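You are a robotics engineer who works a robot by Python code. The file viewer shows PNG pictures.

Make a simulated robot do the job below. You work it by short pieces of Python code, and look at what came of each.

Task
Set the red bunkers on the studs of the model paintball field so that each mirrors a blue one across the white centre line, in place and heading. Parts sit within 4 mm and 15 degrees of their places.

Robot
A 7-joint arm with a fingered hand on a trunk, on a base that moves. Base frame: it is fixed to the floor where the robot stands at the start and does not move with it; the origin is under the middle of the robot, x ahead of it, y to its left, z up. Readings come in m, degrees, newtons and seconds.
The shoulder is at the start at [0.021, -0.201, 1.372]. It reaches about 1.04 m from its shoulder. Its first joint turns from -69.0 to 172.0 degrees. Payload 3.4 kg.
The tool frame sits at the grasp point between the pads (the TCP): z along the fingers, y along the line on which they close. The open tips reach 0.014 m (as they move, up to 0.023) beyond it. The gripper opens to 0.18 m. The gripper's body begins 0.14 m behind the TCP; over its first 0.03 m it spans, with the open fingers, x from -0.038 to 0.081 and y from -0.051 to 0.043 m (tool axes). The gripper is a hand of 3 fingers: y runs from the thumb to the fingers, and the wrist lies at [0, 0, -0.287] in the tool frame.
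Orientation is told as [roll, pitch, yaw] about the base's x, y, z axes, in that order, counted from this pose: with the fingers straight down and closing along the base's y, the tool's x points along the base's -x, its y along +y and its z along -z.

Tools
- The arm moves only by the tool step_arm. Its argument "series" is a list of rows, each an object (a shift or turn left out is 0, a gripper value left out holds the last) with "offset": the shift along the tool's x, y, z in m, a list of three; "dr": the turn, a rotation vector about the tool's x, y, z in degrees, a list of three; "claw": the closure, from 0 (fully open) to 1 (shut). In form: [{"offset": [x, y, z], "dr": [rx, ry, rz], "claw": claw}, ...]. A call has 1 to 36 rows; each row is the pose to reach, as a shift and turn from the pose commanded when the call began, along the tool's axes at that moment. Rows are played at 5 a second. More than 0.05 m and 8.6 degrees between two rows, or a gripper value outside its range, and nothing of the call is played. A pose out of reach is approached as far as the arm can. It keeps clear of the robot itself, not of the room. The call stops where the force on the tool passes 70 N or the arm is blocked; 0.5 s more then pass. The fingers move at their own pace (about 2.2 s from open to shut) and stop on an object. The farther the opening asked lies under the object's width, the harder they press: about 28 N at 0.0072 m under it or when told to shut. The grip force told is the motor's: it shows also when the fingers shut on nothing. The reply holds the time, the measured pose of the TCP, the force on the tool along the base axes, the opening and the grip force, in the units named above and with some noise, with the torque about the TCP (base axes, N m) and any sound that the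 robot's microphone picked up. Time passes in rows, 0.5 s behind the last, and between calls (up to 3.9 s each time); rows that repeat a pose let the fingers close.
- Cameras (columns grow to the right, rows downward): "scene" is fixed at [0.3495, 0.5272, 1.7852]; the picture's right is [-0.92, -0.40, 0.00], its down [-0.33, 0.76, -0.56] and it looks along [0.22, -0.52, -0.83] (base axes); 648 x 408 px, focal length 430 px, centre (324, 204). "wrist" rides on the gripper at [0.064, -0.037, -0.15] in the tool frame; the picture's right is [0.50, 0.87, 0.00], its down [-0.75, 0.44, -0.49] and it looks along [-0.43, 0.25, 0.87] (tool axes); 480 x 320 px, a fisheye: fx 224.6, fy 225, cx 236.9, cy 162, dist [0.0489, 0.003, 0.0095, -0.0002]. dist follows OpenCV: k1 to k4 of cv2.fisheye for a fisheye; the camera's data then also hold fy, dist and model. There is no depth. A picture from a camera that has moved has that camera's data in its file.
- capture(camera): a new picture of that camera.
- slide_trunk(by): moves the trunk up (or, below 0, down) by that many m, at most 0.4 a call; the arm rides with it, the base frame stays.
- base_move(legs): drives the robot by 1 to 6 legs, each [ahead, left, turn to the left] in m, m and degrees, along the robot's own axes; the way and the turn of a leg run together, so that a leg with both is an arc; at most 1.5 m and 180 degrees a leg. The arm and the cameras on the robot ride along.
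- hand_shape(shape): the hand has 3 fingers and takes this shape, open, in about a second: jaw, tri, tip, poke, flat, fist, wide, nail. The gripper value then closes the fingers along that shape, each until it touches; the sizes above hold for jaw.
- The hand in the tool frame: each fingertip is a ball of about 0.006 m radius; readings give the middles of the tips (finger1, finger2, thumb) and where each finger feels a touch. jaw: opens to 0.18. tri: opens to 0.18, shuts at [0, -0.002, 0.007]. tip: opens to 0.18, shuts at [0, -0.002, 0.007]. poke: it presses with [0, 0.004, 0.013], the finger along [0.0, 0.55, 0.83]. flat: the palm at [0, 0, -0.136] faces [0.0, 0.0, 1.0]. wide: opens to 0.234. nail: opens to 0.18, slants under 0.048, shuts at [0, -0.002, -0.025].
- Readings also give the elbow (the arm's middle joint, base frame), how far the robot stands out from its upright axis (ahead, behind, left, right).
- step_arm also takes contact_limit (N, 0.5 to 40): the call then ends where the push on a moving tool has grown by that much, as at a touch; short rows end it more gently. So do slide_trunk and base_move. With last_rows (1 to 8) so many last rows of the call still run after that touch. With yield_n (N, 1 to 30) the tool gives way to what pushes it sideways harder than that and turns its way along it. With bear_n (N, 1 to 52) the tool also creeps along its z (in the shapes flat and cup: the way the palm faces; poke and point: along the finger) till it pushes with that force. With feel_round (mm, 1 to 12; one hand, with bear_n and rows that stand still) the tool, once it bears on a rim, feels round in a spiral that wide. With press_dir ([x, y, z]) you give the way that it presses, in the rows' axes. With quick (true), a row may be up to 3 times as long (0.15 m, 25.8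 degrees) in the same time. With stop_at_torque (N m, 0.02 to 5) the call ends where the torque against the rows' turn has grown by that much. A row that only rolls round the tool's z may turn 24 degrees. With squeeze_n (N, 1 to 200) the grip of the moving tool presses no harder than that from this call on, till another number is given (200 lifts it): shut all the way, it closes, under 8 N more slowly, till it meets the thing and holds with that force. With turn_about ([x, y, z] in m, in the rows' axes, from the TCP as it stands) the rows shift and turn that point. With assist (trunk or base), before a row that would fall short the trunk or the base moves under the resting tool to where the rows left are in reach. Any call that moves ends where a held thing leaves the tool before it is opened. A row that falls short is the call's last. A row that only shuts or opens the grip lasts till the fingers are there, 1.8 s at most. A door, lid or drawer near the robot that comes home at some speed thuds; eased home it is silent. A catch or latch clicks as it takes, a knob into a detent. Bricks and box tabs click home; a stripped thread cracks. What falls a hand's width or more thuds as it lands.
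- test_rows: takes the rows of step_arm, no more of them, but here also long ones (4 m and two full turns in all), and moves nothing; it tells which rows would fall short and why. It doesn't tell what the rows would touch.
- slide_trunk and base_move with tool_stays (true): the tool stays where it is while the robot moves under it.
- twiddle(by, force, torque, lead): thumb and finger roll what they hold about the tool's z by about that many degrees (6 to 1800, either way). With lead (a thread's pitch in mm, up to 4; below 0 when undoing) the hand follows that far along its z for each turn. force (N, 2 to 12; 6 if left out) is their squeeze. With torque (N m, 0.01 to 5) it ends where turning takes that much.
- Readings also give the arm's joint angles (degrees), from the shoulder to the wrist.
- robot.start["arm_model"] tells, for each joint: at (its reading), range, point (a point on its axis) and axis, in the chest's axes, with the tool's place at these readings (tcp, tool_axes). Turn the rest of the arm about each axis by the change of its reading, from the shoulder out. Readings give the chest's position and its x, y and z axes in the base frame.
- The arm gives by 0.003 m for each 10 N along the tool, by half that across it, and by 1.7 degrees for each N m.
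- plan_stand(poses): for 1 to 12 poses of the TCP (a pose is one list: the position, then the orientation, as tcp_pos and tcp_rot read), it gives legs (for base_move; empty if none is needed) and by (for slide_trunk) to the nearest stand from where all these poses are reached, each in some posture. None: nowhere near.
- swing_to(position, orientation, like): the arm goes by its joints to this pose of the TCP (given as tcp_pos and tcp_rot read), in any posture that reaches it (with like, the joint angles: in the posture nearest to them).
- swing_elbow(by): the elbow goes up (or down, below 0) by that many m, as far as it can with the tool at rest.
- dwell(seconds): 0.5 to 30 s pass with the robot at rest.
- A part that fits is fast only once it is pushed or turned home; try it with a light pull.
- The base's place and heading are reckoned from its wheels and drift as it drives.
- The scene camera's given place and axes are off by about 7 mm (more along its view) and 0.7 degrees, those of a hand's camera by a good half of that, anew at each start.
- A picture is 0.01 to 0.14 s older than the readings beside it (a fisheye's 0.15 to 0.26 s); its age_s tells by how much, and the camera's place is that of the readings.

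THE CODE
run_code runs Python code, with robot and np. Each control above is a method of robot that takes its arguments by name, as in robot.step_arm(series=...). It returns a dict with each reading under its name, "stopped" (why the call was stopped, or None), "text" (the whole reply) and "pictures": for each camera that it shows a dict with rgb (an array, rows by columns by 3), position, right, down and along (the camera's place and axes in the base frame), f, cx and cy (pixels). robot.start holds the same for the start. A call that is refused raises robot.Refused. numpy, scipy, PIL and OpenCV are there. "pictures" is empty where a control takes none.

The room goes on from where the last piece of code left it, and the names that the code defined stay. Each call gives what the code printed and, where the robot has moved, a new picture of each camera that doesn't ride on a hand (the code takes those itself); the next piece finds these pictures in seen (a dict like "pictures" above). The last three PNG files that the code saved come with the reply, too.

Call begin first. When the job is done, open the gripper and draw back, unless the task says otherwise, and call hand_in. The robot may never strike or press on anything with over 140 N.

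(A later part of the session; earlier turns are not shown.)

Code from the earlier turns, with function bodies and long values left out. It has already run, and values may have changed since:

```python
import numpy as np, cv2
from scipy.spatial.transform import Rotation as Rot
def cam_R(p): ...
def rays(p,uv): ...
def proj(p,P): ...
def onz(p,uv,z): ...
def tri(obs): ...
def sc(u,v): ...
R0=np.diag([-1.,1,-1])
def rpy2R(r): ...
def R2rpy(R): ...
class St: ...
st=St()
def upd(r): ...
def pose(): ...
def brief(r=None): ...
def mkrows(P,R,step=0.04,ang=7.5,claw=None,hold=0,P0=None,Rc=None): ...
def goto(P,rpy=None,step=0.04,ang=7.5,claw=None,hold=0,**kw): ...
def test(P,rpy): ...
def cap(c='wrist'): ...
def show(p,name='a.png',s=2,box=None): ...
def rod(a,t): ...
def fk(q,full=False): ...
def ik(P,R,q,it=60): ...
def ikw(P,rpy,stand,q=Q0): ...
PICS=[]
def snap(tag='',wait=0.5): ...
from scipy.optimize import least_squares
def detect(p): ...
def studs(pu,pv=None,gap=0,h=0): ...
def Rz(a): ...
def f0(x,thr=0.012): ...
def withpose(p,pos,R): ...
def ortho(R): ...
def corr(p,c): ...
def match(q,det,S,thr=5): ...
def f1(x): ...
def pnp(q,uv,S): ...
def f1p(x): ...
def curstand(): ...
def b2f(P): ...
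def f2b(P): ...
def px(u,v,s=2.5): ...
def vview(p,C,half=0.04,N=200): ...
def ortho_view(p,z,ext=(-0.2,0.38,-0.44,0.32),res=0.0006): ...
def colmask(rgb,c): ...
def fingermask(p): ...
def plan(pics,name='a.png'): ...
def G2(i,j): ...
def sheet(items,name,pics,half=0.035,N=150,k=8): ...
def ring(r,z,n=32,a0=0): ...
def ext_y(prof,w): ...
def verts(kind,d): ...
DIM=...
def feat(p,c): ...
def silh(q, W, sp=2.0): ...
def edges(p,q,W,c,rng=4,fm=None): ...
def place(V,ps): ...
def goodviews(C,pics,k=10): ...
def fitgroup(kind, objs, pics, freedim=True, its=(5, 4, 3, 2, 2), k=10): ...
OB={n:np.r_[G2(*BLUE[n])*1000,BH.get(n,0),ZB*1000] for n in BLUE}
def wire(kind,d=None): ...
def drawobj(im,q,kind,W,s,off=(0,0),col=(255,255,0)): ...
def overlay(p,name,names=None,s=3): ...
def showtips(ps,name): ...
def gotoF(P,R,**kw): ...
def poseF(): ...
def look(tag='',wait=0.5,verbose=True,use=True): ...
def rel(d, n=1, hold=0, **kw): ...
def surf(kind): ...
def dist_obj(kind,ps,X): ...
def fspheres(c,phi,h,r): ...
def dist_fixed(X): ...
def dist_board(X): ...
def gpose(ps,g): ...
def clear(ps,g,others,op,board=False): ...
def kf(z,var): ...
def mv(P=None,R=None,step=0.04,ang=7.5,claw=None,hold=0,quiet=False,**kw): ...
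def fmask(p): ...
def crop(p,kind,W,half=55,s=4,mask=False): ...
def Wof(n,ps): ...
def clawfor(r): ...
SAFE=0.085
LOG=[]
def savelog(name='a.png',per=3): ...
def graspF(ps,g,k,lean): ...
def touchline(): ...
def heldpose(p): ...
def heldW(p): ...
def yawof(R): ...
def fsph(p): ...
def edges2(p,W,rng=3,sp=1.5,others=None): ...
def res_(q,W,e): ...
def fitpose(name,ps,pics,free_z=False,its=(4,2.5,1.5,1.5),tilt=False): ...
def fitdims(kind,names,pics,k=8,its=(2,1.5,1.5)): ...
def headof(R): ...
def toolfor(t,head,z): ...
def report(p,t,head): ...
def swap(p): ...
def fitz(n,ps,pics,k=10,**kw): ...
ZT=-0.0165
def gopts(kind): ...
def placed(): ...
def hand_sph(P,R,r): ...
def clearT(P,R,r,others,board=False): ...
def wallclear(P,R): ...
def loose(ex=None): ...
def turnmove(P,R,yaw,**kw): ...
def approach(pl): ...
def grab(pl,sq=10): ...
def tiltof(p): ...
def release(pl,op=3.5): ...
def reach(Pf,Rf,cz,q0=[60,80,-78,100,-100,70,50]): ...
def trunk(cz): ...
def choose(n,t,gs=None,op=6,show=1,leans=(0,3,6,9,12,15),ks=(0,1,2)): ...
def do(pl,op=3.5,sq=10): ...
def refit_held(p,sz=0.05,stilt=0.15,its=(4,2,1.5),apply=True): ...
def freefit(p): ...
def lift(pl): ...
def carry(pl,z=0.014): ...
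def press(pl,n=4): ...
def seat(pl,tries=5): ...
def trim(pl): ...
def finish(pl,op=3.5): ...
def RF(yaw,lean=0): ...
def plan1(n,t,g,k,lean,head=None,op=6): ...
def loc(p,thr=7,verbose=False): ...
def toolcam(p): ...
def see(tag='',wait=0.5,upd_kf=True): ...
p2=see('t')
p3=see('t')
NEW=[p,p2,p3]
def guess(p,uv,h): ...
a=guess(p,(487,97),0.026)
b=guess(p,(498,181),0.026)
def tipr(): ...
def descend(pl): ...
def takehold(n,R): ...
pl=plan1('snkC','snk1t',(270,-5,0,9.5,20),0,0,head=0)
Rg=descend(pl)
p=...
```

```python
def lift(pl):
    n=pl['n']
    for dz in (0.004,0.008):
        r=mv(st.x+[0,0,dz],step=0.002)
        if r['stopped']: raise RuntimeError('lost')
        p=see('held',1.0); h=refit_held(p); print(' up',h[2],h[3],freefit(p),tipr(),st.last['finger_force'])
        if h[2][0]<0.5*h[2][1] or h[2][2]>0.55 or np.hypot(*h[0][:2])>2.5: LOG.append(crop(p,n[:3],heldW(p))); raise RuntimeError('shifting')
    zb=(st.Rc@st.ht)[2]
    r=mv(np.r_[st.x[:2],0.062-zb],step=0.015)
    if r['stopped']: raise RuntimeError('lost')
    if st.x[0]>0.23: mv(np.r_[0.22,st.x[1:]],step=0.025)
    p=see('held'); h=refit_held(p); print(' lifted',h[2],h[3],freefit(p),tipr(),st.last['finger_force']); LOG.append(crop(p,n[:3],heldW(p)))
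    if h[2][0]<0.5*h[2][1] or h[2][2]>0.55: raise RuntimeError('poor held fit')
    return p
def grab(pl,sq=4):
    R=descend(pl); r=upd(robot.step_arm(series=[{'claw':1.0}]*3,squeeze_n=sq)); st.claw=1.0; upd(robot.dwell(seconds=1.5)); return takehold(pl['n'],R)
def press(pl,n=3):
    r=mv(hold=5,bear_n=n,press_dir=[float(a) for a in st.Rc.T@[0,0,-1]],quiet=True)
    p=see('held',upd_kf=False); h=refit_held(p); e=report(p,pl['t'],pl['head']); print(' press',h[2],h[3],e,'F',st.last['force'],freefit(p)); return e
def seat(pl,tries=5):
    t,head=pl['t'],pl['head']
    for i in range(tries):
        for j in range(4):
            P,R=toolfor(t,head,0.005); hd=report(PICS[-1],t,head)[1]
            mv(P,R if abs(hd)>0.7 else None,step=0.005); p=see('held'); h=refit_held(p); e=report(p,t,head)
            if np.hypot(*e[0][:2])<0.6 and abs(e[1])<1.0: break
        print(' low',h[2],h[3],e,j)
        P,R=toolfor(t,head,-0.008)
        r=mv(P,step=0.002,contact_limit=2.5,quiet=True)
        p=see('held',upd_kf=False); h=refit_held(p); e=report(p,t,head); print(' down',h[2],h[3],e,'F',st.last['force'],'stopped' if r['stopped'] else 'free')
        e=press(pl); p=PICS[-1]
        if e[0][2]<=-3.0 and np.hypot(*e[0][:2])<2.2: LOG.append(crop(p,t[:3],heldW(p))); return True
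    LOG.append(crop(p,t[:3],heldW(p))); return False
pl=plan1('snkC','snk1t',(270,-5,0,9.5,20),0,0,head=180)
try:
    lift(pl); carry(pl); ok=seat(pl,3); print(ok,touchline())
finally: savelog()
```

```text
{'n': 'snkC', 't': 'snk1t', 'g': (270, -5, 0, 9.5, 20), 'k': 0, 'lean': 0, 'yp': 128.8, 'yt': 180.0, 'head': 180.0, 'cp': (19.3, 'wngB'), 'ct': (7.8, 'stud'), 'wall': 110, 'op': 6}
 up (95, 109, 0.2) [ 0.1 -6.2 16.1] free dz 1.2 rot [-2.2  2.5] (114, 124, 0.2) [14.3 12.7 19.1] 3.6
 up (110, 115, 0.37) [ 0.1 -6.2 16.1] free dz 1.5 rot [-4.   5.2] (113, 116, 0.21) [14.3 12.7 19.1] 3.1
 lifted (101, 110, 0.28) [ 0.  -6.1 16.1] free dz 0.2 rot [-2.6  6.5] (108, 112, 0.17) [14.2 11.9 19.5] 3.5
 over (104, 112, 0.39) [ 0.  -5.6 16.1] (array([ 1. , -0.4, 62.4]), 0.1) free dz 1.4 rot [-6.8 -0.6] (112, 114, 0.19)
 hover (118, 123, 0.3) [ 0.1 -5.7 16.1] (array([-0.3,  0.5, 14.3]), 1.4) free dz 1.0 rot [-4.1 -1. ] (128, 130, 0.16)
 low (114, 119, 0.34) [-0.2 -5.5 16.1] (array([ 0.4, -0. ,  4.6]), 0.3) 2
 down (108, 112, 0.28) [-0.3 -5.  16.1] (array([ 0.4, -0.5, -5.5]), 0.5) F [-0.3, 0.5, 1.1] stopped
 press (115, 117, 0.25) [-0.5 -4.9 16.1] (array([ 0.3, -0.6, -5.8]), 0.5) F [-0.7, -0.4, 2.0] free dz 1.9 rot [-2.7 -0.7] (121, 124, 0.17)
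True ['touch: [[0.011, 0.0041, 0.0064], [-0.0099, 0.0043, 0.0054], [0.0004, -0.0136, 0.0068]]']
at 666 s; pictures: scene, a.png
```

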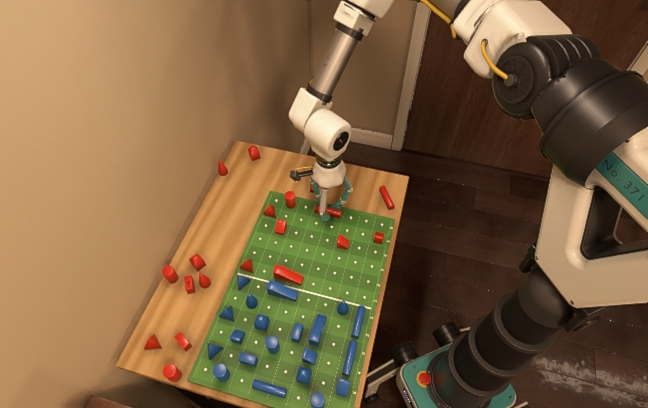

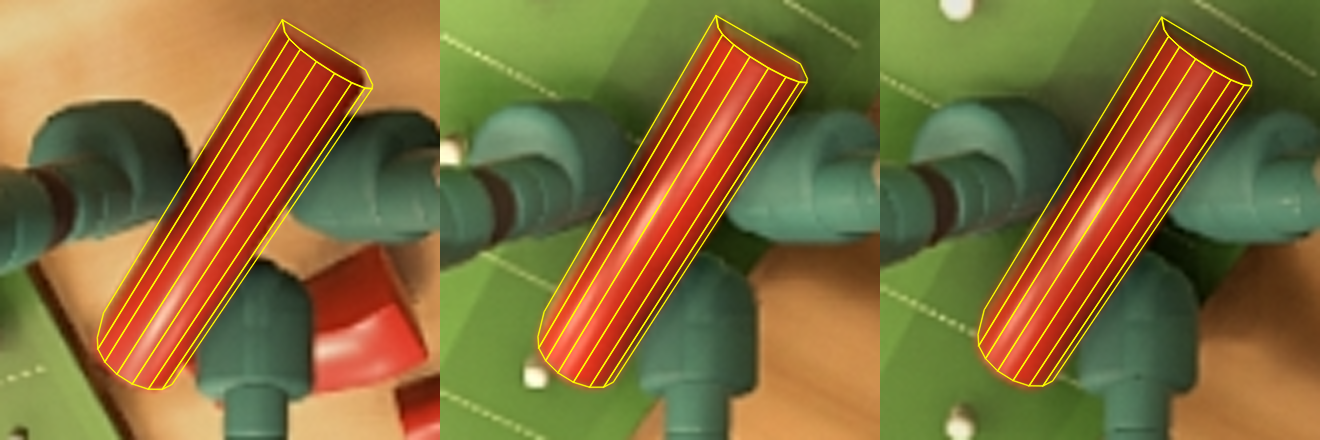

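```python
release(pl,3.5)
gs=[(a,-6,0,9.2,19.5) for a in (90,270)]
pl=choose('snkA','snk2t',gs=gs,ks=(0,),show=3); do(pl,3.5,3.5)
```

```text
open r [23.2 24.3 23.5] [] [0.3, -0.8, 0.7]
 PLACED snkC snk1t off [ 0.7 -0.2] head 0.3 (384, 405, 0.22) | free: dz 0.2 tilt [-2.  -0.3] (381, 400, 0.22)
(18.7, {'n': 'snkA', 't': 'snk2t', 'g': (270, -6, 0, 9.2, 19.5), 'k': 0, 'lean': 0, 'yp': 123.5, 'yt': 90.0, 'head': 90.0, 'cp': (43.7, 'board'), 'ct': (8.4, 'stud'), 'wall': 400, 'op': 6})
(17.5, {'n': 'snkA', 't': 'snk2t', 'g': (270, -6, 0, 9.2, 19.5), 'k': 0, 'lean': 0, 'yp': 123.5, 'yt': 270.0, 'head': -90.0, 'cp': (43.7, 'board'), 'ct': (8.4, 'stud'), 'wall': 400, 'op': 6})
snkA refit [-0.5  0.2 -0.3 -0. ] (216, 228, 0.16) J [26.2, 105.2, -97.3, 123.6, -134.2, 26.9, 50.1]
 at grip, err [-0.1 -0.  -0.3] 0 F [0.5, -0.4, 0.2]
 gap 0.0196 ff 3.7 F [-0.1, -0.1, -0.1] r [14.8 15.  17.7] ['touch: [[0.0122, 0.0044, 0.0074], [-0.0124, 0.0038, 0.0062], [-0.0002, -0.0134, 0.0085]]']
 moved [-0.7 -0.8  0.4 -0. ] (117, 122, 0.29)
  in hand [ 0.3 -5.1 15.9] free dz 0.9 rot [-2.6  2.7] (127, 129, 0.18)
 up (113, 123, 0.19) [ 0.3 -4.9 15.9] free dz 1.0 rot [-1.9  1.9] (119, 127, 0.16) [14.8 15.  17.7] 3.2
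 up (107, 118, 0.23) [ 0.2 -4.9 15.9] free dz 1.5 rot [-2.9  2.3] (109, 119, 0.16) [14.8 15.  17.7] 3.7
 lifted (112, 117, 0.36) [ 0.1 -4.7 15.9] free dz 0.5 rot [-1.4  3.9] (113, 123, 0.13) [14.8 15.  17.7] 3.4
 over (109, 110, 0.41) [ 0.2 -4.6 15.9] (array([-0.2, -1.7, 59.9]), 0.6) free dz -0.1 rot [1.  4.5] (116, 118, 0.19)
 hover (111, 113, 0.31) [ 0.5 -4.7 15.9] (array([ 0.5,  0.7, 15. ]), 1.5) free dz 1.8 rot [-1.7  3.9] (129, 132, 0.21)
 low (118, 121, 0.2) [ 0.5 -4.9 15.9] (array([-0.1,  0.1,  4.9]), -0.7) 0
 down (114, 117, 0.21) [ 0.6 -4.5 15.9] (array([ 0. ,  0.4, -5.4]), -0.5) F [0.3, -1.1, 1.5] stopped
 press (113, 115, 0.24) [ 0.6 -4.5 15.9] (array([ 0. ,  0.5, -5.8]), -0.5) F [0.5, -1.3, 0.9] free dz 1.9 rot [-1.8 -0.1] (105, 106, 0.13)
 open r [23.8 24.9 23.1] ['touch: [-, -, [0.0008, -0.025, 0.0135]]'] [0.5, 0.3, 1.9]
 PLACED snkA snk2t off [ 0.5 -0.3] head 0.1 (367, 388, 0.14) | free: dz 0.4 tilt [-1.  -0.5] (375, 397, 0.1)
at 709 s; pictures: scene, a.png
```

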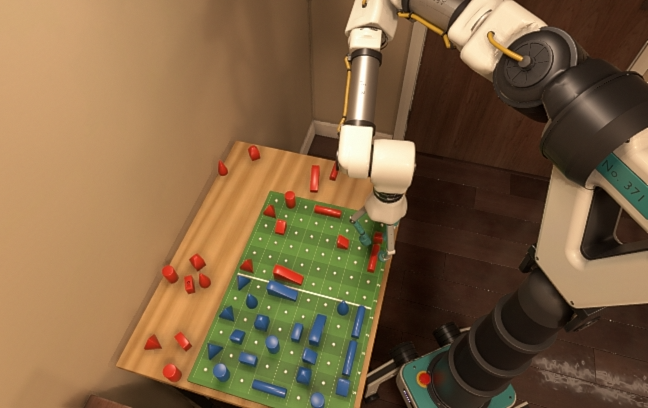

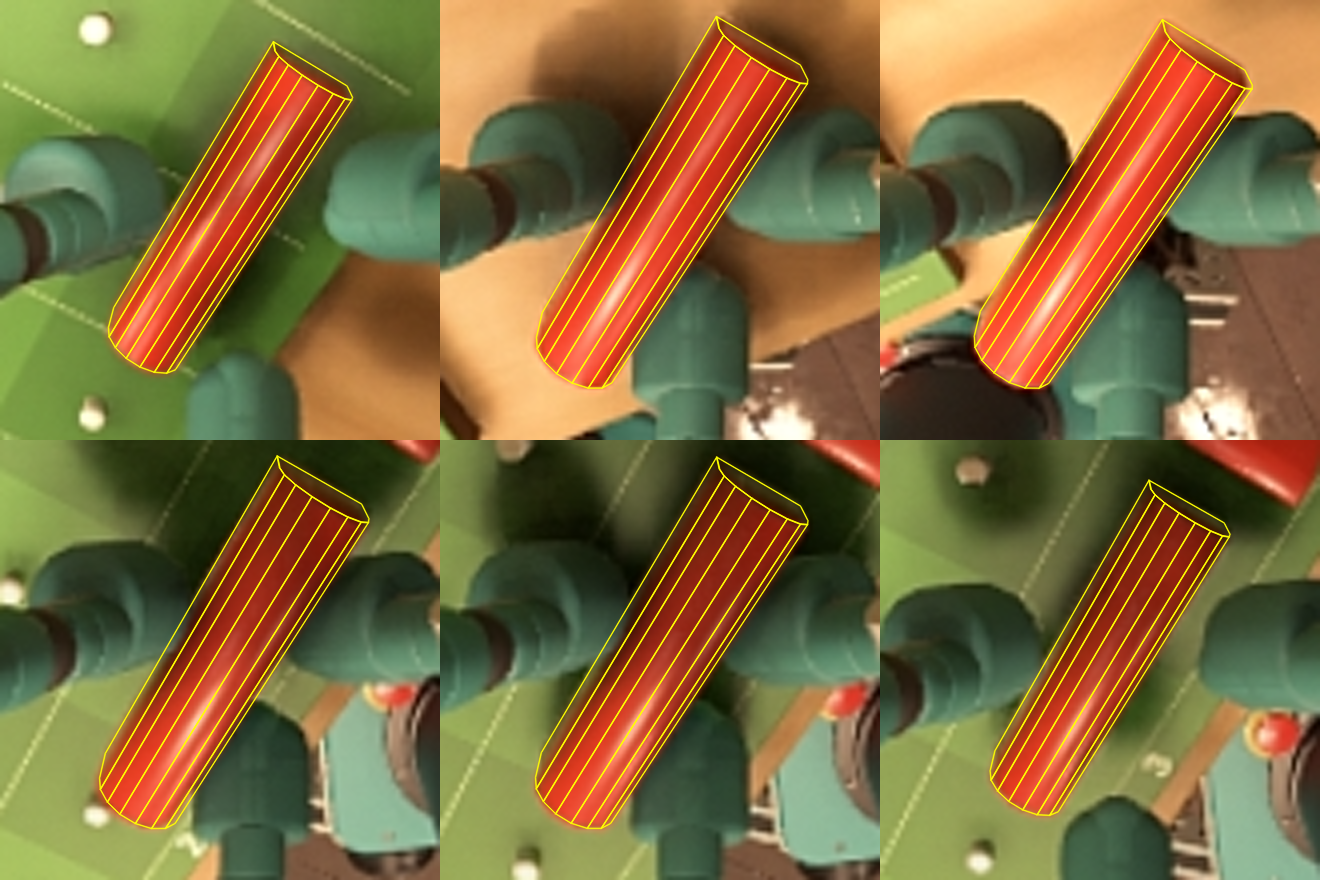

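```python
pl=choose('snkB','snk3t',gs=gs,ks=(0,),show=3); do(pl,3.5,3.5)
```

```text
(18.7, {'n': 'snkB', 't': 'snk3t', 'g': (270, -6, 0, 9.2, 19.5), 'k': 0, 'lean': 0, 'yp': 89.0, 'yt': 90.0, 'head': 90.0, 'cp': (15.6, 'wngB'), 'ct': (8.4, 'stud'), 'wall': 260, 'op': 6})
(17.1, {'n': 'snkB', 't': 'snk3t', 'g': (270, -6, 0, 9.2, 19.5), 'k': 0, 'lean': 0, 'yp': 89.0, 'yt': 270.0, 'head': -90.0, 'cp': (15.6, 'wngB'), 'ct': (8.4, 'stud'), 'wall': 260, 'op': 6})
(15.1, {'n': 'snkB', 't': 'snk3t', 'g': (90, -6, 0, 9.2, 19.5), 'k': 0, 'lean': 0, 'yp': 269.0, 'yt': 270.0, 'head': 90.0, 'cp': (4.9, 'wngB'), 'ct': (8.4, 'stud'), 'wall': 248, 'op': 6})
snkB refit [-0.1  0.2  0.1 -0. ] (241, 245, 0.3) J [33.9, 104.1, -98.9, 96.5, -77.6, 25.7, 23.0]
 at grip, err [ 1.  -0.1 -0.2] 2 F [0.1, -0.6, -0.1]
 gap 0.0228 ff 3.4 F [0.3, 0.0, -0.5] r [14.9 15.7 17.1] ['touch: [[0.0118, 0.0048, 0.006], [-0.0134, 0.0041, 0.0056], [0.0, -0.0128, 0.0073]]']
 moved [-0.4 -0.1 -0.6  0. ] (102, 109, 0.2)
  in hand [-0.2 -4.6 16. ] free dz 0.6 rot [-0.1  3.1] (103, 110, 0.19)
  few studs 5
 up (100, 108, 0.23) [-0.2 -4.5 16. ] free dz 0.6 rot [-0.3  5.6] (107, 115, 0.16) [14.9 15.7 17.1] 3.8
 up (96, 108, 0.2) [-0.3 -4.6 16.1] free dz 0.1 rot [-0.1  5.4] (108, 112, 0.2) [14.9 15.7 17.1] 3.2
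 lifted (107, 108, 0.3) [-0.2 -4.4 16.1] free dz 0.6 rot [-0.3  4.3] (107, 108, 0.13) [14.9 15.7 17.1] 3.8
 over (103, 107, 0.28) [-0.3 -4.3 16.1] (array([ 0.3, -1. , 61. ]), -1.1) free dz -0.9 rot [1.2 2.4] (112, 113, 0.3)
 hover (99, 103, 0.11) [-0.1 -4.8 16.1] (array([ 0.5, -0.6, 14.4]), 1.4) free dz 1.1 rot [-0.5  0.5] (105, 107, 0.13)
 low (104, 104, 0.17) [-0.2 -4.8 16. ] (array([-0.5,  0.6,  4.8]), -0.2) 3
 down (106, 107, 0.27) [-0.2 -4.3 16. ] (array([-0.1,  0.5, -5.6]), 0.2) F [-0.3, 0.7, 0.3] stopped
 press (108, 108, 0.3) [-0.2 -4.3 16. ] (array([ 0. ,  0.6, -5.9]), 0.2) F [0.5, -0.5, 2.0] free dz 2.5 rot [-1. -0.] (115, 117, 0.14)
 open r [21.1 20.1 22.5] [] [-0.5, 0.1, 0.1]
 PLACED snkB snk3t off [0.4 0.2] head 0.2 (383, 394, 0.14) | free: dz 1.3 tilt [-0.9 -0.1] (379, 391, 0.11)
at 750 s; pictures: scene, a.png
```

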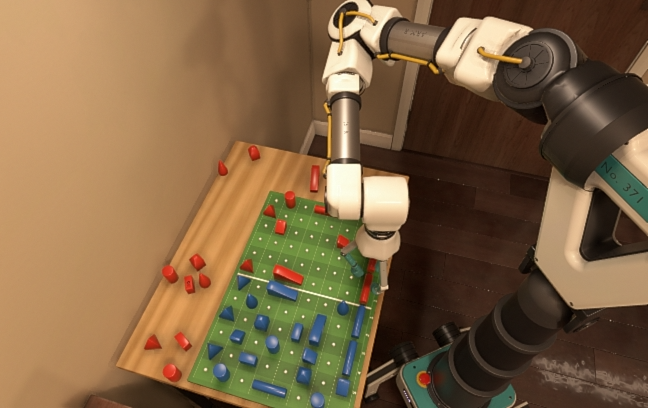

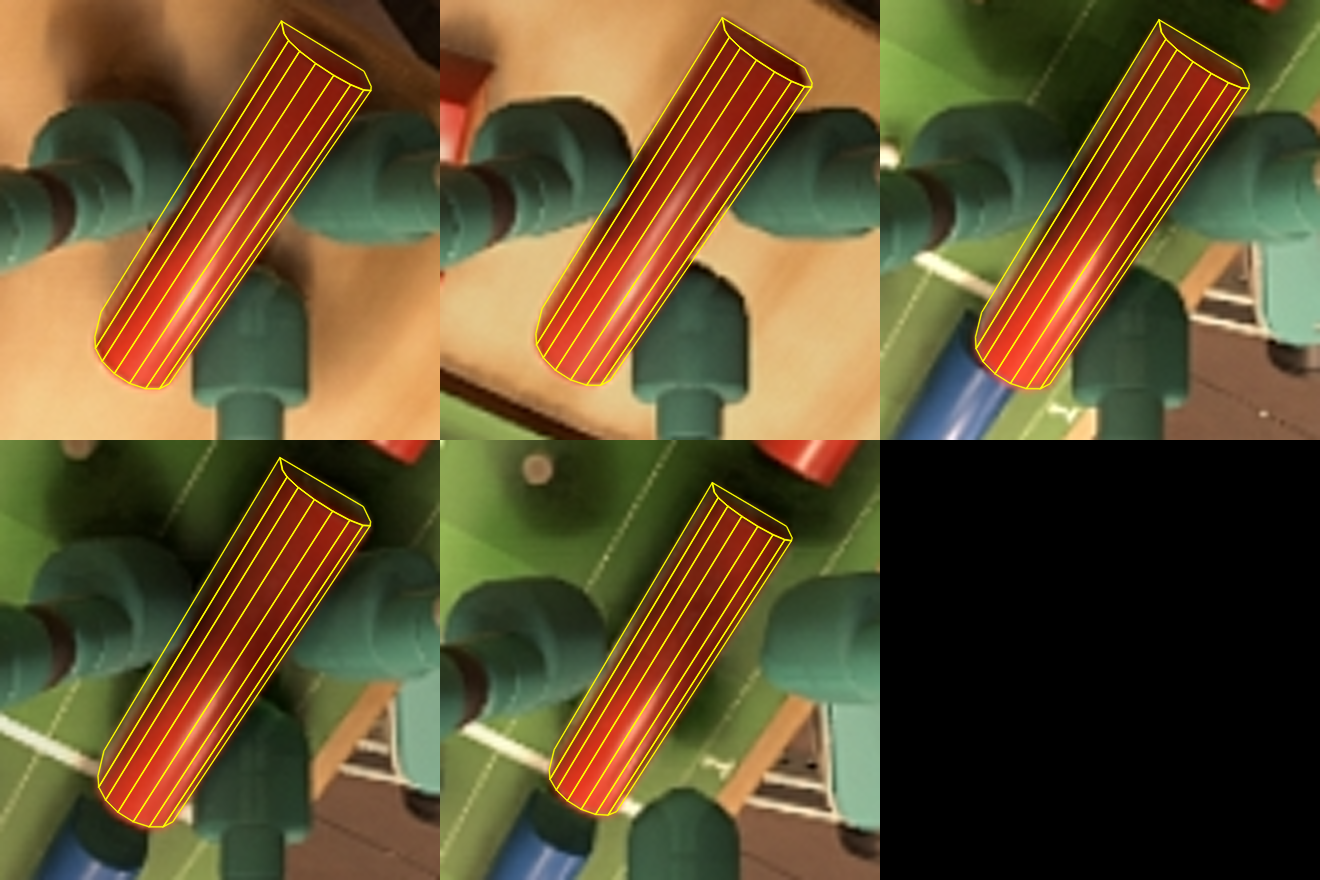

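```python
trunk(1.33)
gsb=[(a,-6.5,0,14,19.5) for a in (90,270)]
pl=choose('brkA','brk2t',gs=gsb,ks=(0,),show=4)
try:
    approach(pl); grab(pl,3.5)
    for k in range(2): upd(robot.dwell(seconds=1.5)); print('   ',tipr(),st.last['finger_force'],st.last['finger_gap'],touchline())
finally: savelog()
```

```text
trunk [0.1078, 0.097, 1.331] [45.8, 73.9, -71.7, 141.7, -117.0, 84.3, 105.6] err [-0.1 -0.6  0.1]
(16.6, {'n': 'brkA', 't': 'brk2t', 'g': (90, -6.5, 0, 14.0, 19.5), 'k': 0, 'lean': 0, 'yp': 149.7, 'yt': 270.0, 'head': 90.0, 'cp': (8.5, 'board'), 'ct': (9.5, 'stud'), 'wall': 26, 'op': 6})
(7.4, {'n': 'brkA', 't': 'brk2t', 'g': (90, -6.5, 0, 14.0, 19.5), 'k': 0, 'lean': 0, 'yp': 149.7, 'yt': 90.0, 'head': -90.0, 'cp': (8.5, 'board'), 'ct': (0.2, 'cakB'), 'wall': 26, 'op': 6})
brkA refit [-0.5  0.1  0.7  0. ] (156, 166, 0.13) J [65.2, 35.2, -70.3, 51.4, -109.2, 80.9, -7.4]
 at grip, err [0.4 0.  0.4] 0 F [0.0, -0.2, -0.6]
 gap 0.0217 ff 3.5 F [-0.7, 0.2, 0.1] r [14.5 14.9 18.5] ['touch: [[0.0123, 0.0037, 0.0071], [-0.0118, 0.0033, 0.0076], [0.001, -0.0142, 0.0076]]']
 moved [ 0.3  0.1  0.7 -0. ] (77, 85, 0.14)
  in hand [ 0.1 -6.7 21.3] free dz 0.7 rot [-1.5 -1.1] (82, 88, 0.1)
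    [14.5 14.9 18.5] 3.5 0.0217 ['touch: [[0.0122, 0.0038, 0.0069], [-0.0121, 0.0029, 0.0076], [-0.0003, -0.0149, 0.0075]]']
    [14.5 14.9 18.5] 2.8 0.0217 ['touch: [[0.0122, 0.0026, 0.007], [-0.0116, 0.0025, 0.007], [0.0001, -0.0146, 0.0074]]']
at 767 s; pictures: scene, a.png
```

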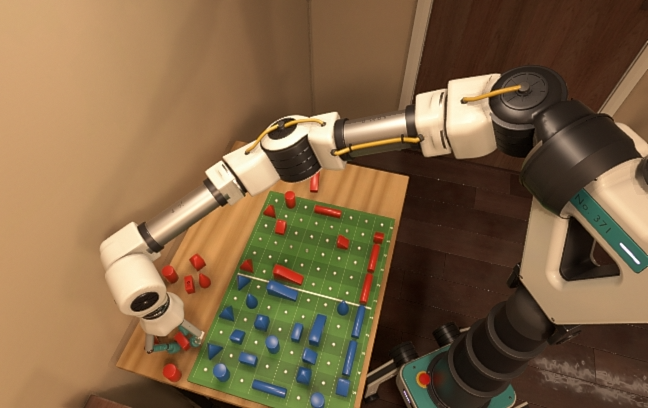

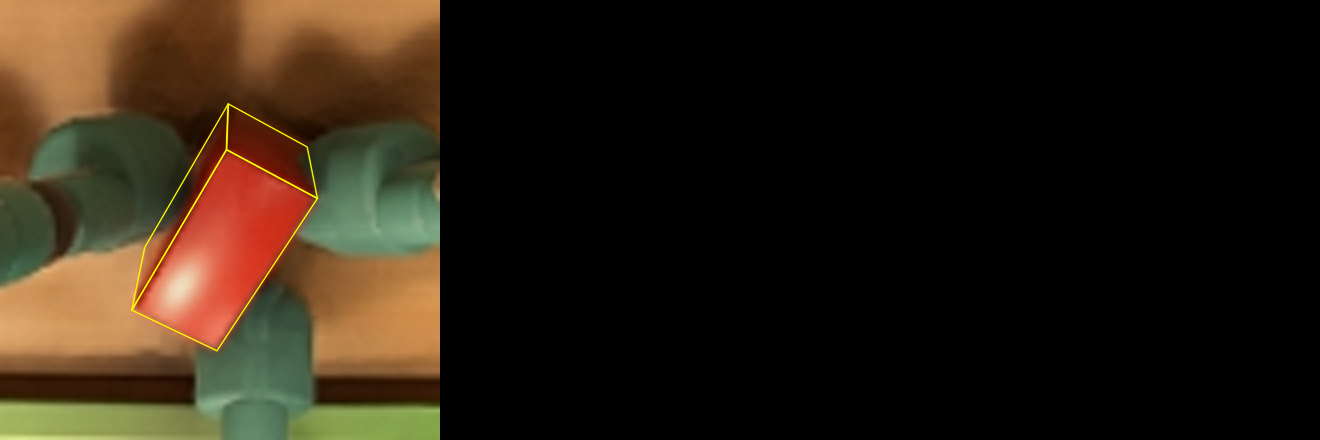

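```python
try:
    lift(pl); finish(pl,3.5)
finally: savelog()
```

```text
up (80, 85, 0.24) [ 0.1 -6.7 21.3] free dz 1.1 rot [-3.3 -1. ] (84, 89, 0.15) [14.5 14.9 18.5] 3.7
 up (75, 86, 0.42) [ 0.3 -6.6 21.3] free dz 0.3 rot [-3.  -1.2] (76, 87, 0.1) [14.5 14.9 18.5] 3.8
 lifted (84, 86, 0.39) [ 0.3 -6.5 21.4] free dz 0.3 rot [-2.4 -1. ] (85, 86, 0.11) [14.5 14.9 18.5] 3.8
 over (81, 85, 0.26) [ 0.6 -6.5 21.4] (array([ 1.5,  2.2, 62.5]), -0.1) free dz 0.9 rot [ 2.3 -1.7] (85, 88, 0.12)
 hover (83, 87, 0.15) [ 0.6 -6.5 21.4] (array([ 0.2, -1.4, 13.7]), 0.1) free dz 1.1 rot [ 2.3 -0.8] (85, 89, 0.08)
 low (84, 87, 0.19) [ 0.6 -6.5 21.4] (array([-0.2, -0.4,  5. ]), 0.2) 1
 down (84, 86, 0.25) [ 0.3 -6.3 21.4] (array([ 0.7, -0. , -4.5]), 1.0) F [0.0, 0.0, 1.1] stopped
 press (83, 85, 0.29) [ 0.1 -6.2 21.3] (array([ 0.6, -0.8, -4.8]), 1.1) F [0.0, -1.0, 3.0] free dz 1.3 rot [0.9 0.5] (85, 87, 0.14)
 open r [23.4 23.1 23.6] [] [-0.7, -0.3, -0.4]
 PLACED brkA brk2t off [ 0.2 -0.8] head 0.5 (247, 258, 0.2) | free: dz 0.5 tilt [1.3 0.6] (243, 258, 0.09)
at 794 s; pictures: scene, a.png
```

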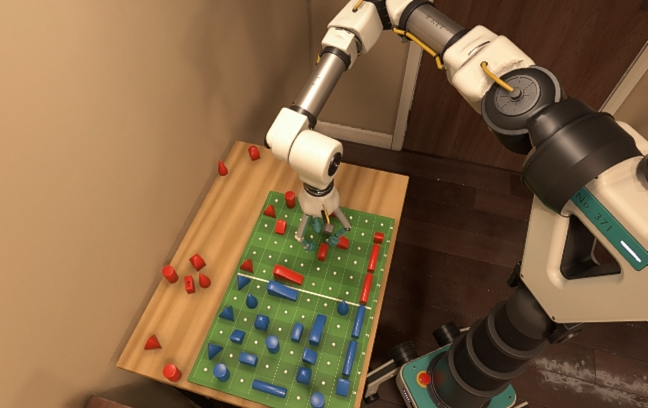

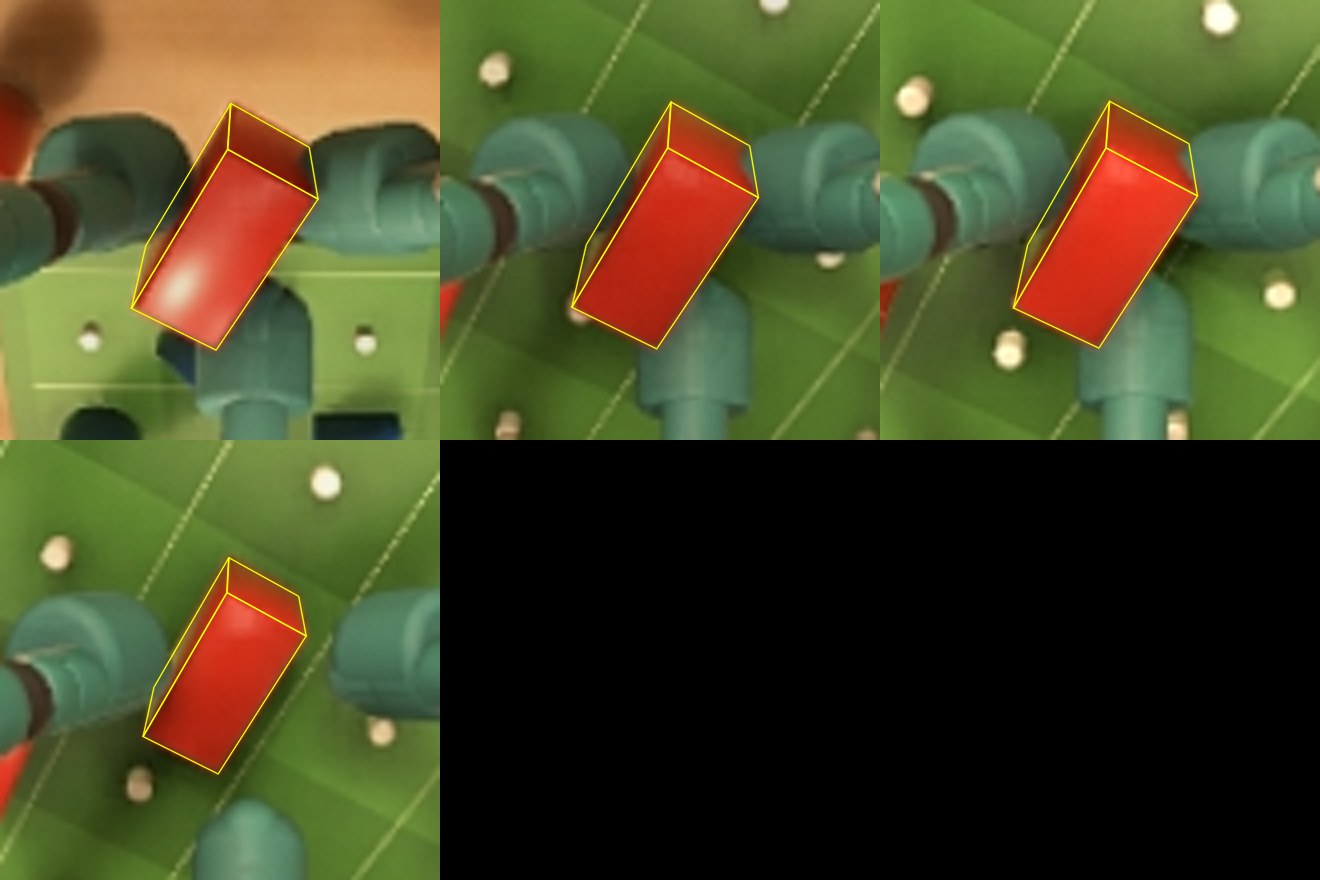

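```python
print(st.last['joint angles'])
for g in [(270,-7,6,15,22),(270,-7,8,17,22),(90,-7,6,15,22),(90,-7,8,17,22)]: plan1('wngB','wng1t',g,0,0)
P,R=graspF(OB['wngB'],(270,-7,6,15,22),0,0)
rows=mkrows(np.r_[P[:2],SAFE],R,0.04,7,None,0,st.x,st.Rc)+[mkrows(np.r_[P[:2],z],R,1,360,None,0,st.x,st.Rc)[0] for z in (0.06,0.03,P[2])]
print(robot.test_rows(series=rows)['text'])
print(reach(P,R,1.33,st.last['joint angles']))
```

```text
[50.7, 89.5, -74.3, 124.6, -104.7, 71.0, -104.0]
{'n': 'wngB', 't': 'wng1t', 'g': (270, -7, 6, 15, 22), 'k': 0, 'lean': 0, 'yp': 281.2, 'yt': 270.0, 'head': -90.0, 'cp': (30.5, 'canC'), 'ct': (3.8, 'brkA'), 'wall': 200, 'op': 6}
{'n': 'wngB', 't': 'wng1t', 'g': (270, -7, 8, 17, 22), 'k': 0, 'lean': 0, 'yp': 281.2, 'yt': 270.0, 'head': -90.0, 'cp': (33.0, 'canC'), 'ct': (4.3, 'brkA'), 'wall': 200, 'op': 6}
{'n': 'wngB', 't': 'wng1t', 'g': (90, -7, 6, 15, 22), 'k': 0, 'lean': 0, 'yp': 101.2, 'yt': 90.0, 'head': -90.0, 'cp': (44.0, 'board'), 'ct': (1.1, 'brkA'), 'wall': 214, 'op': 6}
{'n': 'wngB', 't': 'wng1t', 'g': (90, -7, 8, 17, 22), 'k': 0, 'lean': 0, 'yp': 101.2, 'yt': 90.0, 'head': -90.0, 'cp': (46.6, 'board'), 'ct': (2.5, 'brkA'), 'wall': 213, 'op': 6}
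every row is in reach
fingertips at the last pose, as now bent (base frame): [[0.691, -0.133, 0.815], [0.704, -0.171, 0.814], [0.664, -0.163, 0.815]]
(array([  35.2772,  102.7295,  -86.3637,   94.9374,  -79.1688,   39.7399, -165.4659]), np.float64(3.930147956036541e-16))
at 794 s; pictures: scene
```

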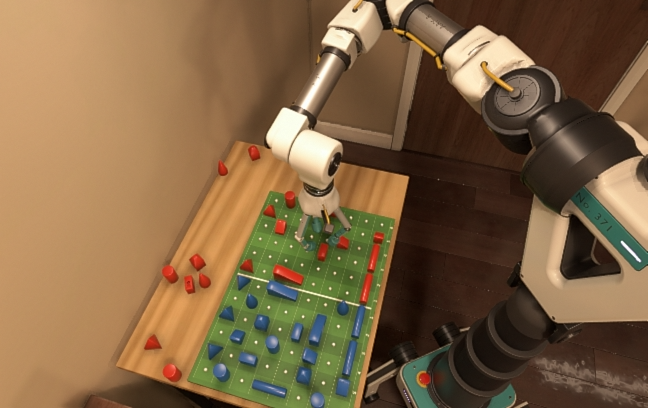

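```python
pl=plan1('wngB','wng1t',(270,-7,7,15.5,22),0,0); do(pl,2.5,4)
```

```text
{'n': 'wngB', 't': 'wng1t', 'g': (270, -7, 7, 15.5, 22), 'k': 0, 'lean': 0, 'yp': 281.2, 'yt': 270.0, 'head': -90.0, 'cp': (31.5, 'canC'), 'ct': (4.1, 'brkA'), 'wall': 200, 'op': 6}
  few studs 4
wngB refit [-0.1  0.2  0.  -0. ] (240, 251, 0.13) J [47.2, 106.5, -91.0, 99.4, -84.2, 46.2, -162.3]
  few studs 3
  few studs 3
  few studs 3
  few studs 3
 at grip, err [-0.3  0.2  0.1] 2 F [0.3, -0.8, 0.5]
  few studs 3
 gap 0.0275 ff 3.8 F [-0.2, 0.7, 0.2] r [14.  15.8 23. ] ['touch: [[0.0119, 0.0023, 0.007], [-0.0135, 0.0029, 0.0053], [-0.0005, -0.0197, 0.0069]]']
 moved [-1.2 -1.2 -1.4 -0. ] (146, 154, 0.21)
  in hand [ 6.  -8.1 22.6] free dz -0.0 rot [ 1.6 -0.8] (151, 157, 0.09)
  few studs 3
 up (133, 136, 0.16) [ 6.  -8.1 22.6] free dz -0.0 rot [ 1.8 -0.3] (149, 156, 0.11) [14.  15.8 23. ] 4.2
  few studs 3
 up (145, 154, 0.12) [ 5.9 -8.1 22.6] free dz -0.2 rot [2.1 0.3] (144, 154, 0.08) [14.  15.8 23. ] 4.3
 lifted (128, 138, 0.25) [ 5.7 -7.1 23. ] free dz 1.0 rot [-0.7 -2.2] (130, 140, 0.17) [14.  15.8 23. ] 3.9
  STOP: stopped in row 4: the held thing left the tool; the commanded pose is now the measured one F [0.1, 0.8, 0.3]
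Traceback (most recent call last):
  File "code48", line 40, in do
    approach(pl); grab(pl,sq); lift(pl); finish(pl,op)
                                         ~~~~~~^^^^^^^
  File "code52", line 12, in finish
    carry(pl)
    ~~~~~^^^^
  File "code49", line 32, in carry
    P,R=toolfor(t,head,0.062); turnmove(P,R,pl['yt'],step=0.035,ang=7); p=see('held'); h=refit_held(p); print(' over',h[2],h[3],report(p,t,head),freefit(p))
                               ~~~~~~~~^^^^^^^^^^^^^^^^^^^^^^^^^^^^^^^
  File "code44", line 42, in turnmove
    if r['stopped']: raise RuntimeError('stopped')
                     ^^^^^^^^^^^^^^^^^^^^^^^^^^^^^
RuntimeError: stopped
at 816 s; pictures: scene, a.png
```

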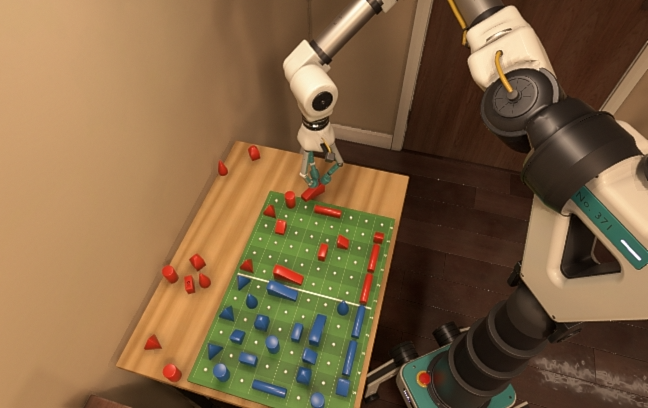

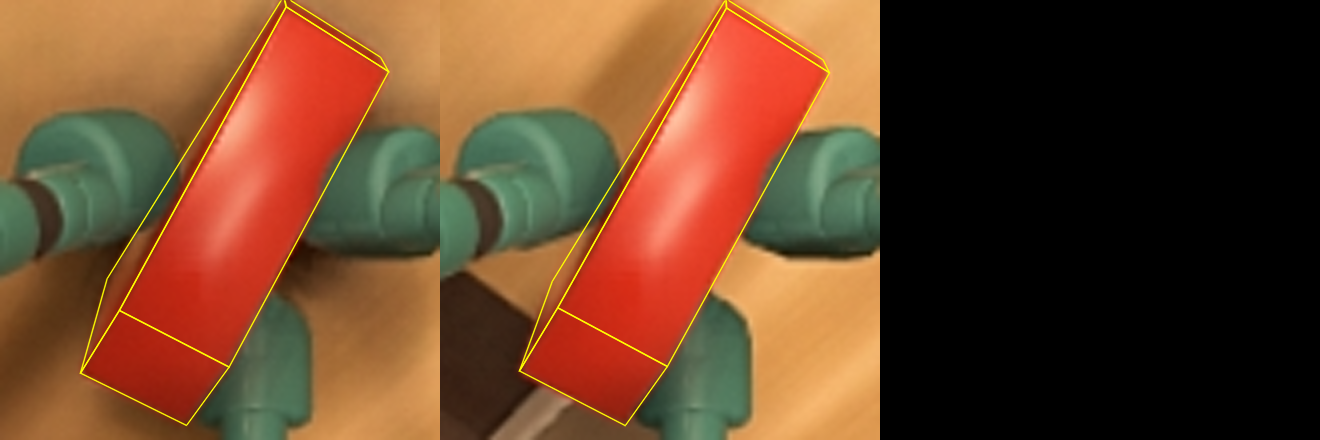

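```python
print(st.last['text']); st.held=None
st.x,st.Rc=poseF(); st.P=np.ones(3)*4
mv(np.r_[st.x[:2],0.11],claw=clawfor(45)); mv([0.05,-0.22,0.09],RF(200)); st.yaw=200; p=see('t'); show(p,'a.png',2.5)
mv([0.06,-0.24,0.09],RF(80)); st.yaw=80; p2=see('t'); show(p2,'b.png',2.5)
```

```text
time: 815.9
tcp_pos: [0.6412, -0.097, 0.9031]
tcp_rot: [0.0, 0.0, -74.1]
force: [0.1, 0.8, 0.3]
moment: [0.01, 0.03, -0.02]
finger_gap: 0.0102
finger_force: 0.0
shape: jaw
fingertips: [[0.0076, 0.0041, 0.0066], [-0.0089, 0.0051, 0.0077], [0.0002, -0.0135, 0.0072]]
joint angles: [46.7, 109.4, -81.9, 112.8, -90.3, 53.9, -145.4]
elbow: [0.4759, -0.3339, 1.4057]
joints allow a turn about the tool's z of: [320.0, -20.0]
trunk travel left (down, up): [-0.44, 0.103]
robot x, y, heading: [0.099, 0.0992, 45.8]
stands out: [0.295, 0.286, 0.261, 0.66]
chest position: [0.1077, 0.0959, 1.3326]
chest axes: [[0.6982, 0.7159, -0.0058], [-0.7159, 0.6982, 0.006], [0.0084, 0.0, 1.0]]
stopped in row 4: the held thing left the tool; the commanded pose is now the measured one
at 825 s; pictures: scene, a.png, b.png
```

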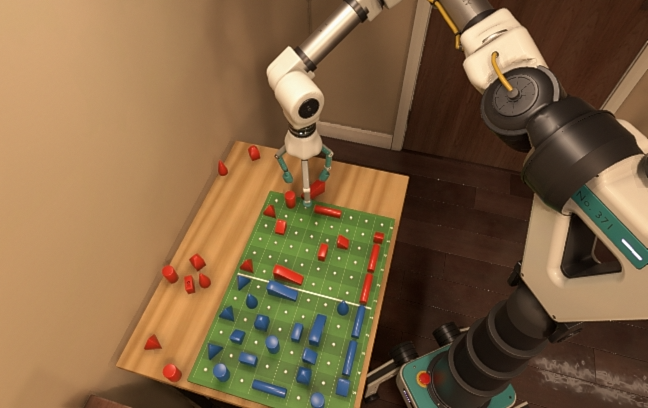

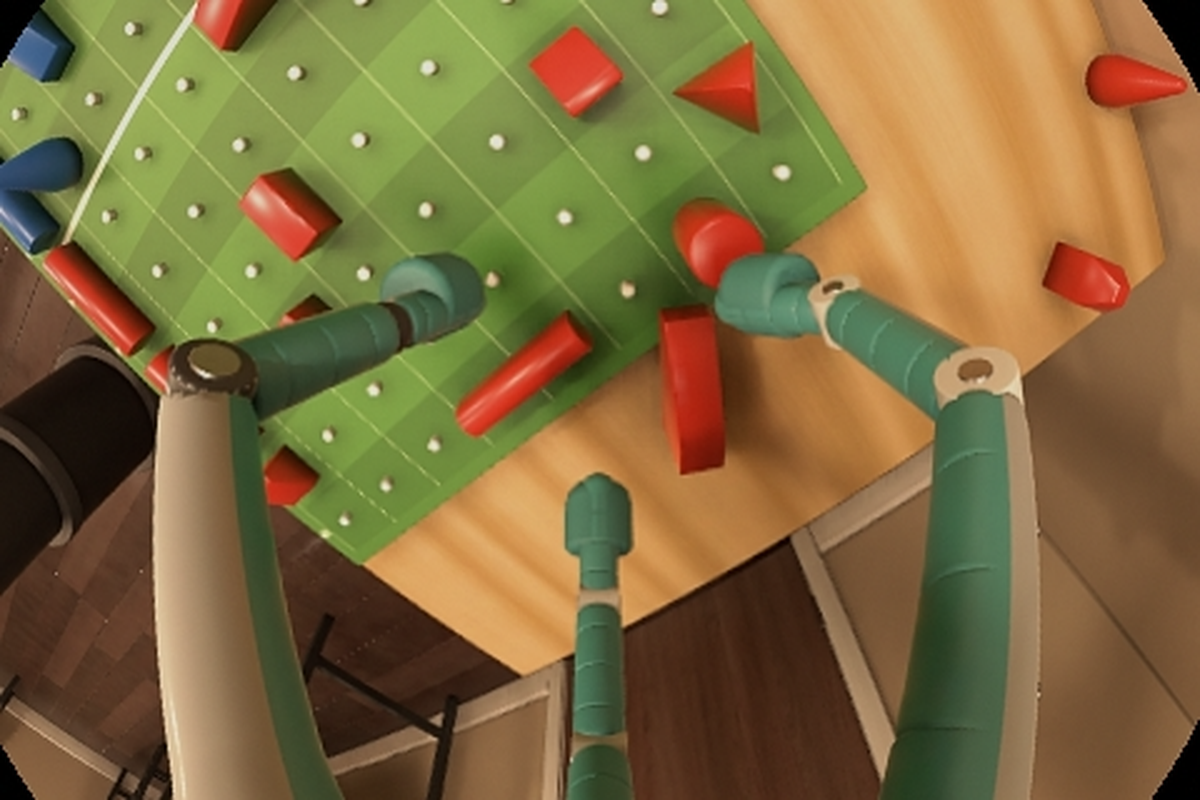

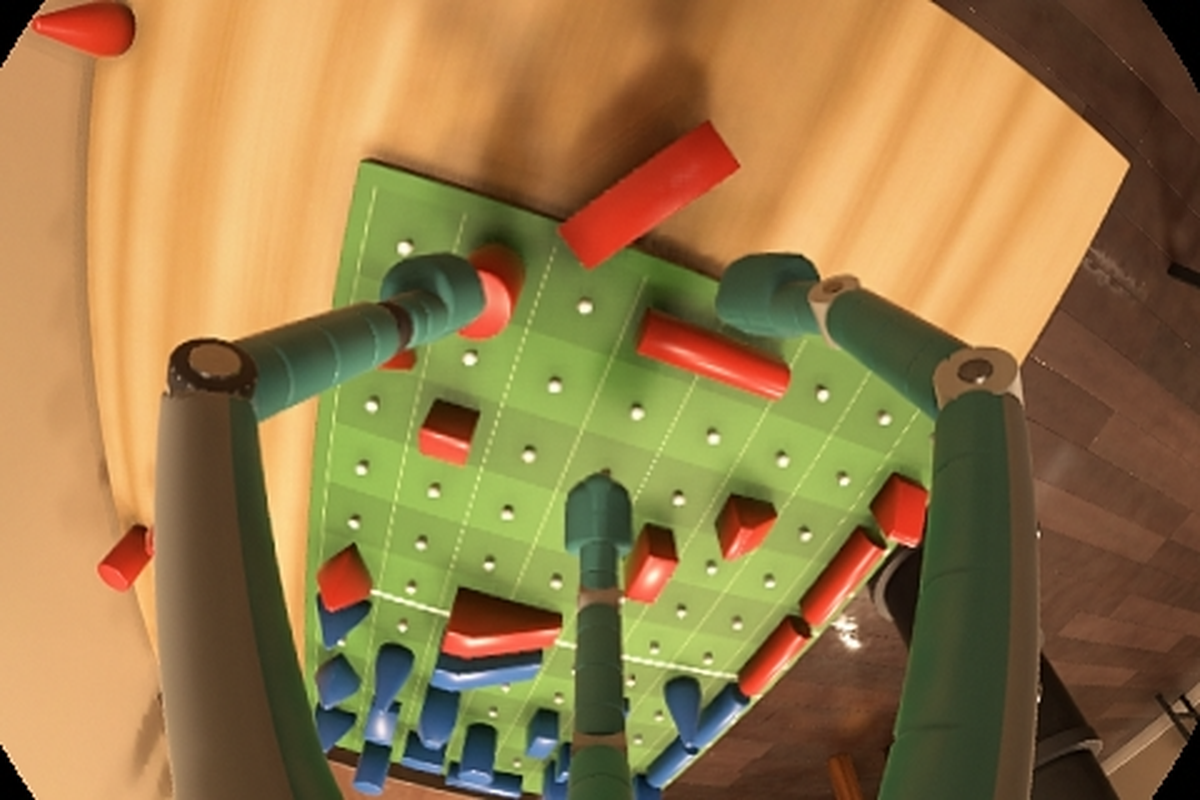

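```python
def fit6(kind,tp,Rp,pics,its=(6,4,2.5,1.5,1.5),sig=(8,8,8,15,15,15)):
    V=verts(kind,DIM[kind]); x=np.zeros(6); sig=np.array(sig,float); c=V.mean(0)
    def tr(x):
        R=Rot.from_rotvec(x[3:],degrees=True).as_matrix()@Rp; return tp+Rp@c+x[:3]/1000-R@c,R
    def pl_(x): a,b=tr(x); return V@b.T+a
    for rng in its:
        obs=[(p['F'],edges2(p,pl_(x),rng)) for p in pics]
        s=least_squares(lambda x:np.r_[np.concatenate([res_(q,pl_(x),e) for q,e in obs]),x/sig*0.7],x,loss='soft_l1',f_scale=0.4,max_nfev=25,x_scale=np.minimum(sig,1)); x=s.x
    a,b=tr(x); return a,b,(len(s.fun)-6,int(sum(e[5] for q,e in obs)),round(float(np.median(abs(s.fun[:-6]))),2))
lo=tri([(p['F'],px(686,316)),(p2['F'],px(574,245))])[0]; hi=tri([(p['F'],px(702,470)),(p2['F'],px(725,144))])[0]; print(lo,hi)
hd=np.degrees(np.arctan2(*(hi-lo)[1::-1])); Rp=Rz(hd)@Rot.from_euler('y',10,degrees=True).as_matrix(); tp=lo-Rp@[-0.0346,0,0.0105]
tp,Rp,info=fit6('wng',tp,Rp,[p,p2]); print(tp*1000,headof(Rp),np.degrees(Rp[2,:2]),info)
W=verts('wng',DIM['wng'])@Rp.T+tp; LOG+= [crop(p,'wng',W),crop(p2,'wng',W)]; savelog()
for n in ['canC','snkC','dorC','cakA']: print(n,(fitpose(n,OB[n],[p,p2],free_z=True)[0]-OB[n]).round(1))
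def graspG(tp,Rp,g,k=0):
    e=np.array([np.cos(np.radians(g[0])),np.sin(np.radians(g[0])),0]); R=Rp@Rz(g[0]+90+120*k)@R0
    return tp+Rp@(g[1]*e+[g[2],0,g[3]])/1000-R[:,2]*0.007,R
for g in [(90,-5.5,7,15,22),(270,-5.5,7,15,22)]:
    P,R=graspG(tp,Rp,g); print(g,yawof(R),clearT(P,R,28,placed(),True))
```

```text
[ 0.0762 -0.2552  0.0024] [ 0.0386 -0.3161  0.02  ]
[  57.845  -280.429    -8.5459] -123.72856449104768 [-10.7747  -6.2274] (219, 236, 0.11)
canC [ 0.5 -1.1  0.   0.8]
snkC [ 0.3  0.2 -0.1  0.7]
dorC [-0.1 -0.5  0.6  0.2]
cakA [ 0.3 -0.   0.1  0.3]
(90, -5.5, 7, 15, 22) 56.271435508952315 (11.3, 'board')
(270, -5.5, 7, 15, 22) -123.7285644910477 (14.8, 'board')
at 825 s; pictures: a.png
```

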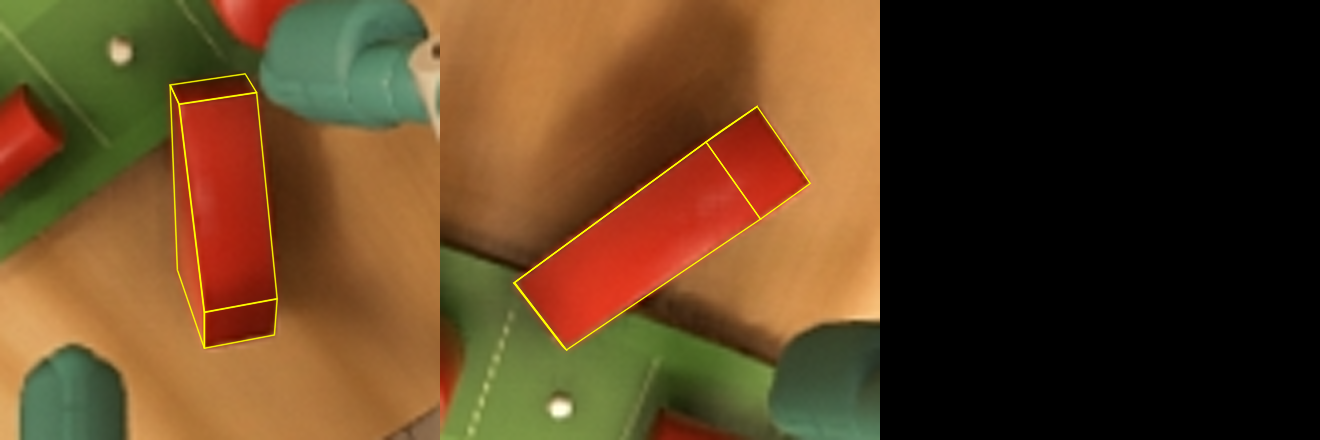

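```python
def grabG(n,tp,Rp,g,yaw,sq,op=6,k=0):
    P,R=graspG(tp,Rp,g,k); kind=n[:3]
    turnmove(np.r_[P[:2],SAFE]-np.r_[R[:2,2],0]*0.03,R,yaw,claw=clawfor(g[4]+op)); p1=see('pick')
    mv(P-R[:,2]*0.035,step=0.015); p2=see('pick')
    tp,Rp,info=fit6(kind,tp,Rp,[p1,p2],its=(3,2,1.5),sig=(3,3,0.2,0.3,0.3,4)); print(' refit',(tp*1000).round(1),info)
    P,R=graspG(tp,Rp,g,k); r=mv(P-R[:,2]*0.005,R,step=0.005,contact_limit=2.5)
    if r['stopped']: raise RuntimeError('touch')
    see('pick'); mv(P,step=0.003,contact_limit=2.5); p=see('pick'); print(' err',((p['tcpF']-P)*1000).round(1))
    upd(robot.step_arm(series=[{'claw':1.0}]*3,squeeze_n=sq)); st.claw=1.0; upd(robot.dwell(seconds=1.5)); p=see('held')
    st.held=n; st.hR=p['RF'].T@Rp; st.ht=p['RF'].T@(tp-p['tcpF']); h=refit_held(p,0.5,3); print(' held',h,tipr(),st.last['finger_force'],touchline()); LOG.append(crop(p,kind,heldW(p))); return p
g=(270,-5.5,7,15,22)
p=grabG('wngB',tp,Rp,g,236,5)
mv(st.x+[0,0,0.004],step=0.002); p=see('held'); print(refit_held(p,0.3,2),tipr())
mv(st.x+[-0.03,-0.055,0.002],step=0.008); p=see('held'); print(refit_held(p,0.3,2),tipr())
R=RF(250); st.yaw=250; st.Rpick=R
mv(np.array([0.0,-0.345,ZT+0.008])-R@st.ht,R,step=0.008,ang=3); p=see('held'); print(refit_held(p,0.3,2),tipr(),tiltof(p),heldpose(p)[0]*1000,touchline()); LOG.append(crop(p,'wng',heldW(p))); savelog()
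```

```text
refit [  59.2 -280.9   -8.7] (253, 253, 0.27)
 err [-0.4 -0.1 -0.5]
 held (array([-2.1, -0.3,  1.1]), array([ 4.6, -8.9, -0.7]), (146, 164, 0.19), array([ 6.1, -6.8, 20.2])) [11.5 13.5 23. ] 4.9 ['touch: [[0.0091, 0.0028, 0.0069], [-0.0119, 0.0017, 0.0063], [0.0, -0.0193, 0.0064]]']
(array([ 0.1, -0. ,  0.3]), array([ 1.3, -0.8, -0.6]), (142, 161, 0.21), array([ 6.2, -6.7, 20. ])) [10.5 14.9 23. ]
  few studs 3
(array([-0. ,  0. ,  0.1]), array([ 0.4,  0. , -0.1]), (139, 158, 0.19), array([ 6.2, -6.7, 19.9])) [10.5 14.9 23. ]
  few studs 0
(array([ 0.1, -0.6, -0.5]), array([-4.7,  1. , -0.8]), (152, 160, 0.17), array([ 5.7, -6.5, 20.4])) [10.5 14.9 23. ] [-7.8 -3.1] [   1.6637 -346.6228   -8.1947] ['touch: [[0.0093, 0.0018, 0.0073], [-0.0122, 0.0021, 0.0053], [-0.0002, -0.0195, 0.0068]]']
at 846 s; pictures: scene, a.png
```

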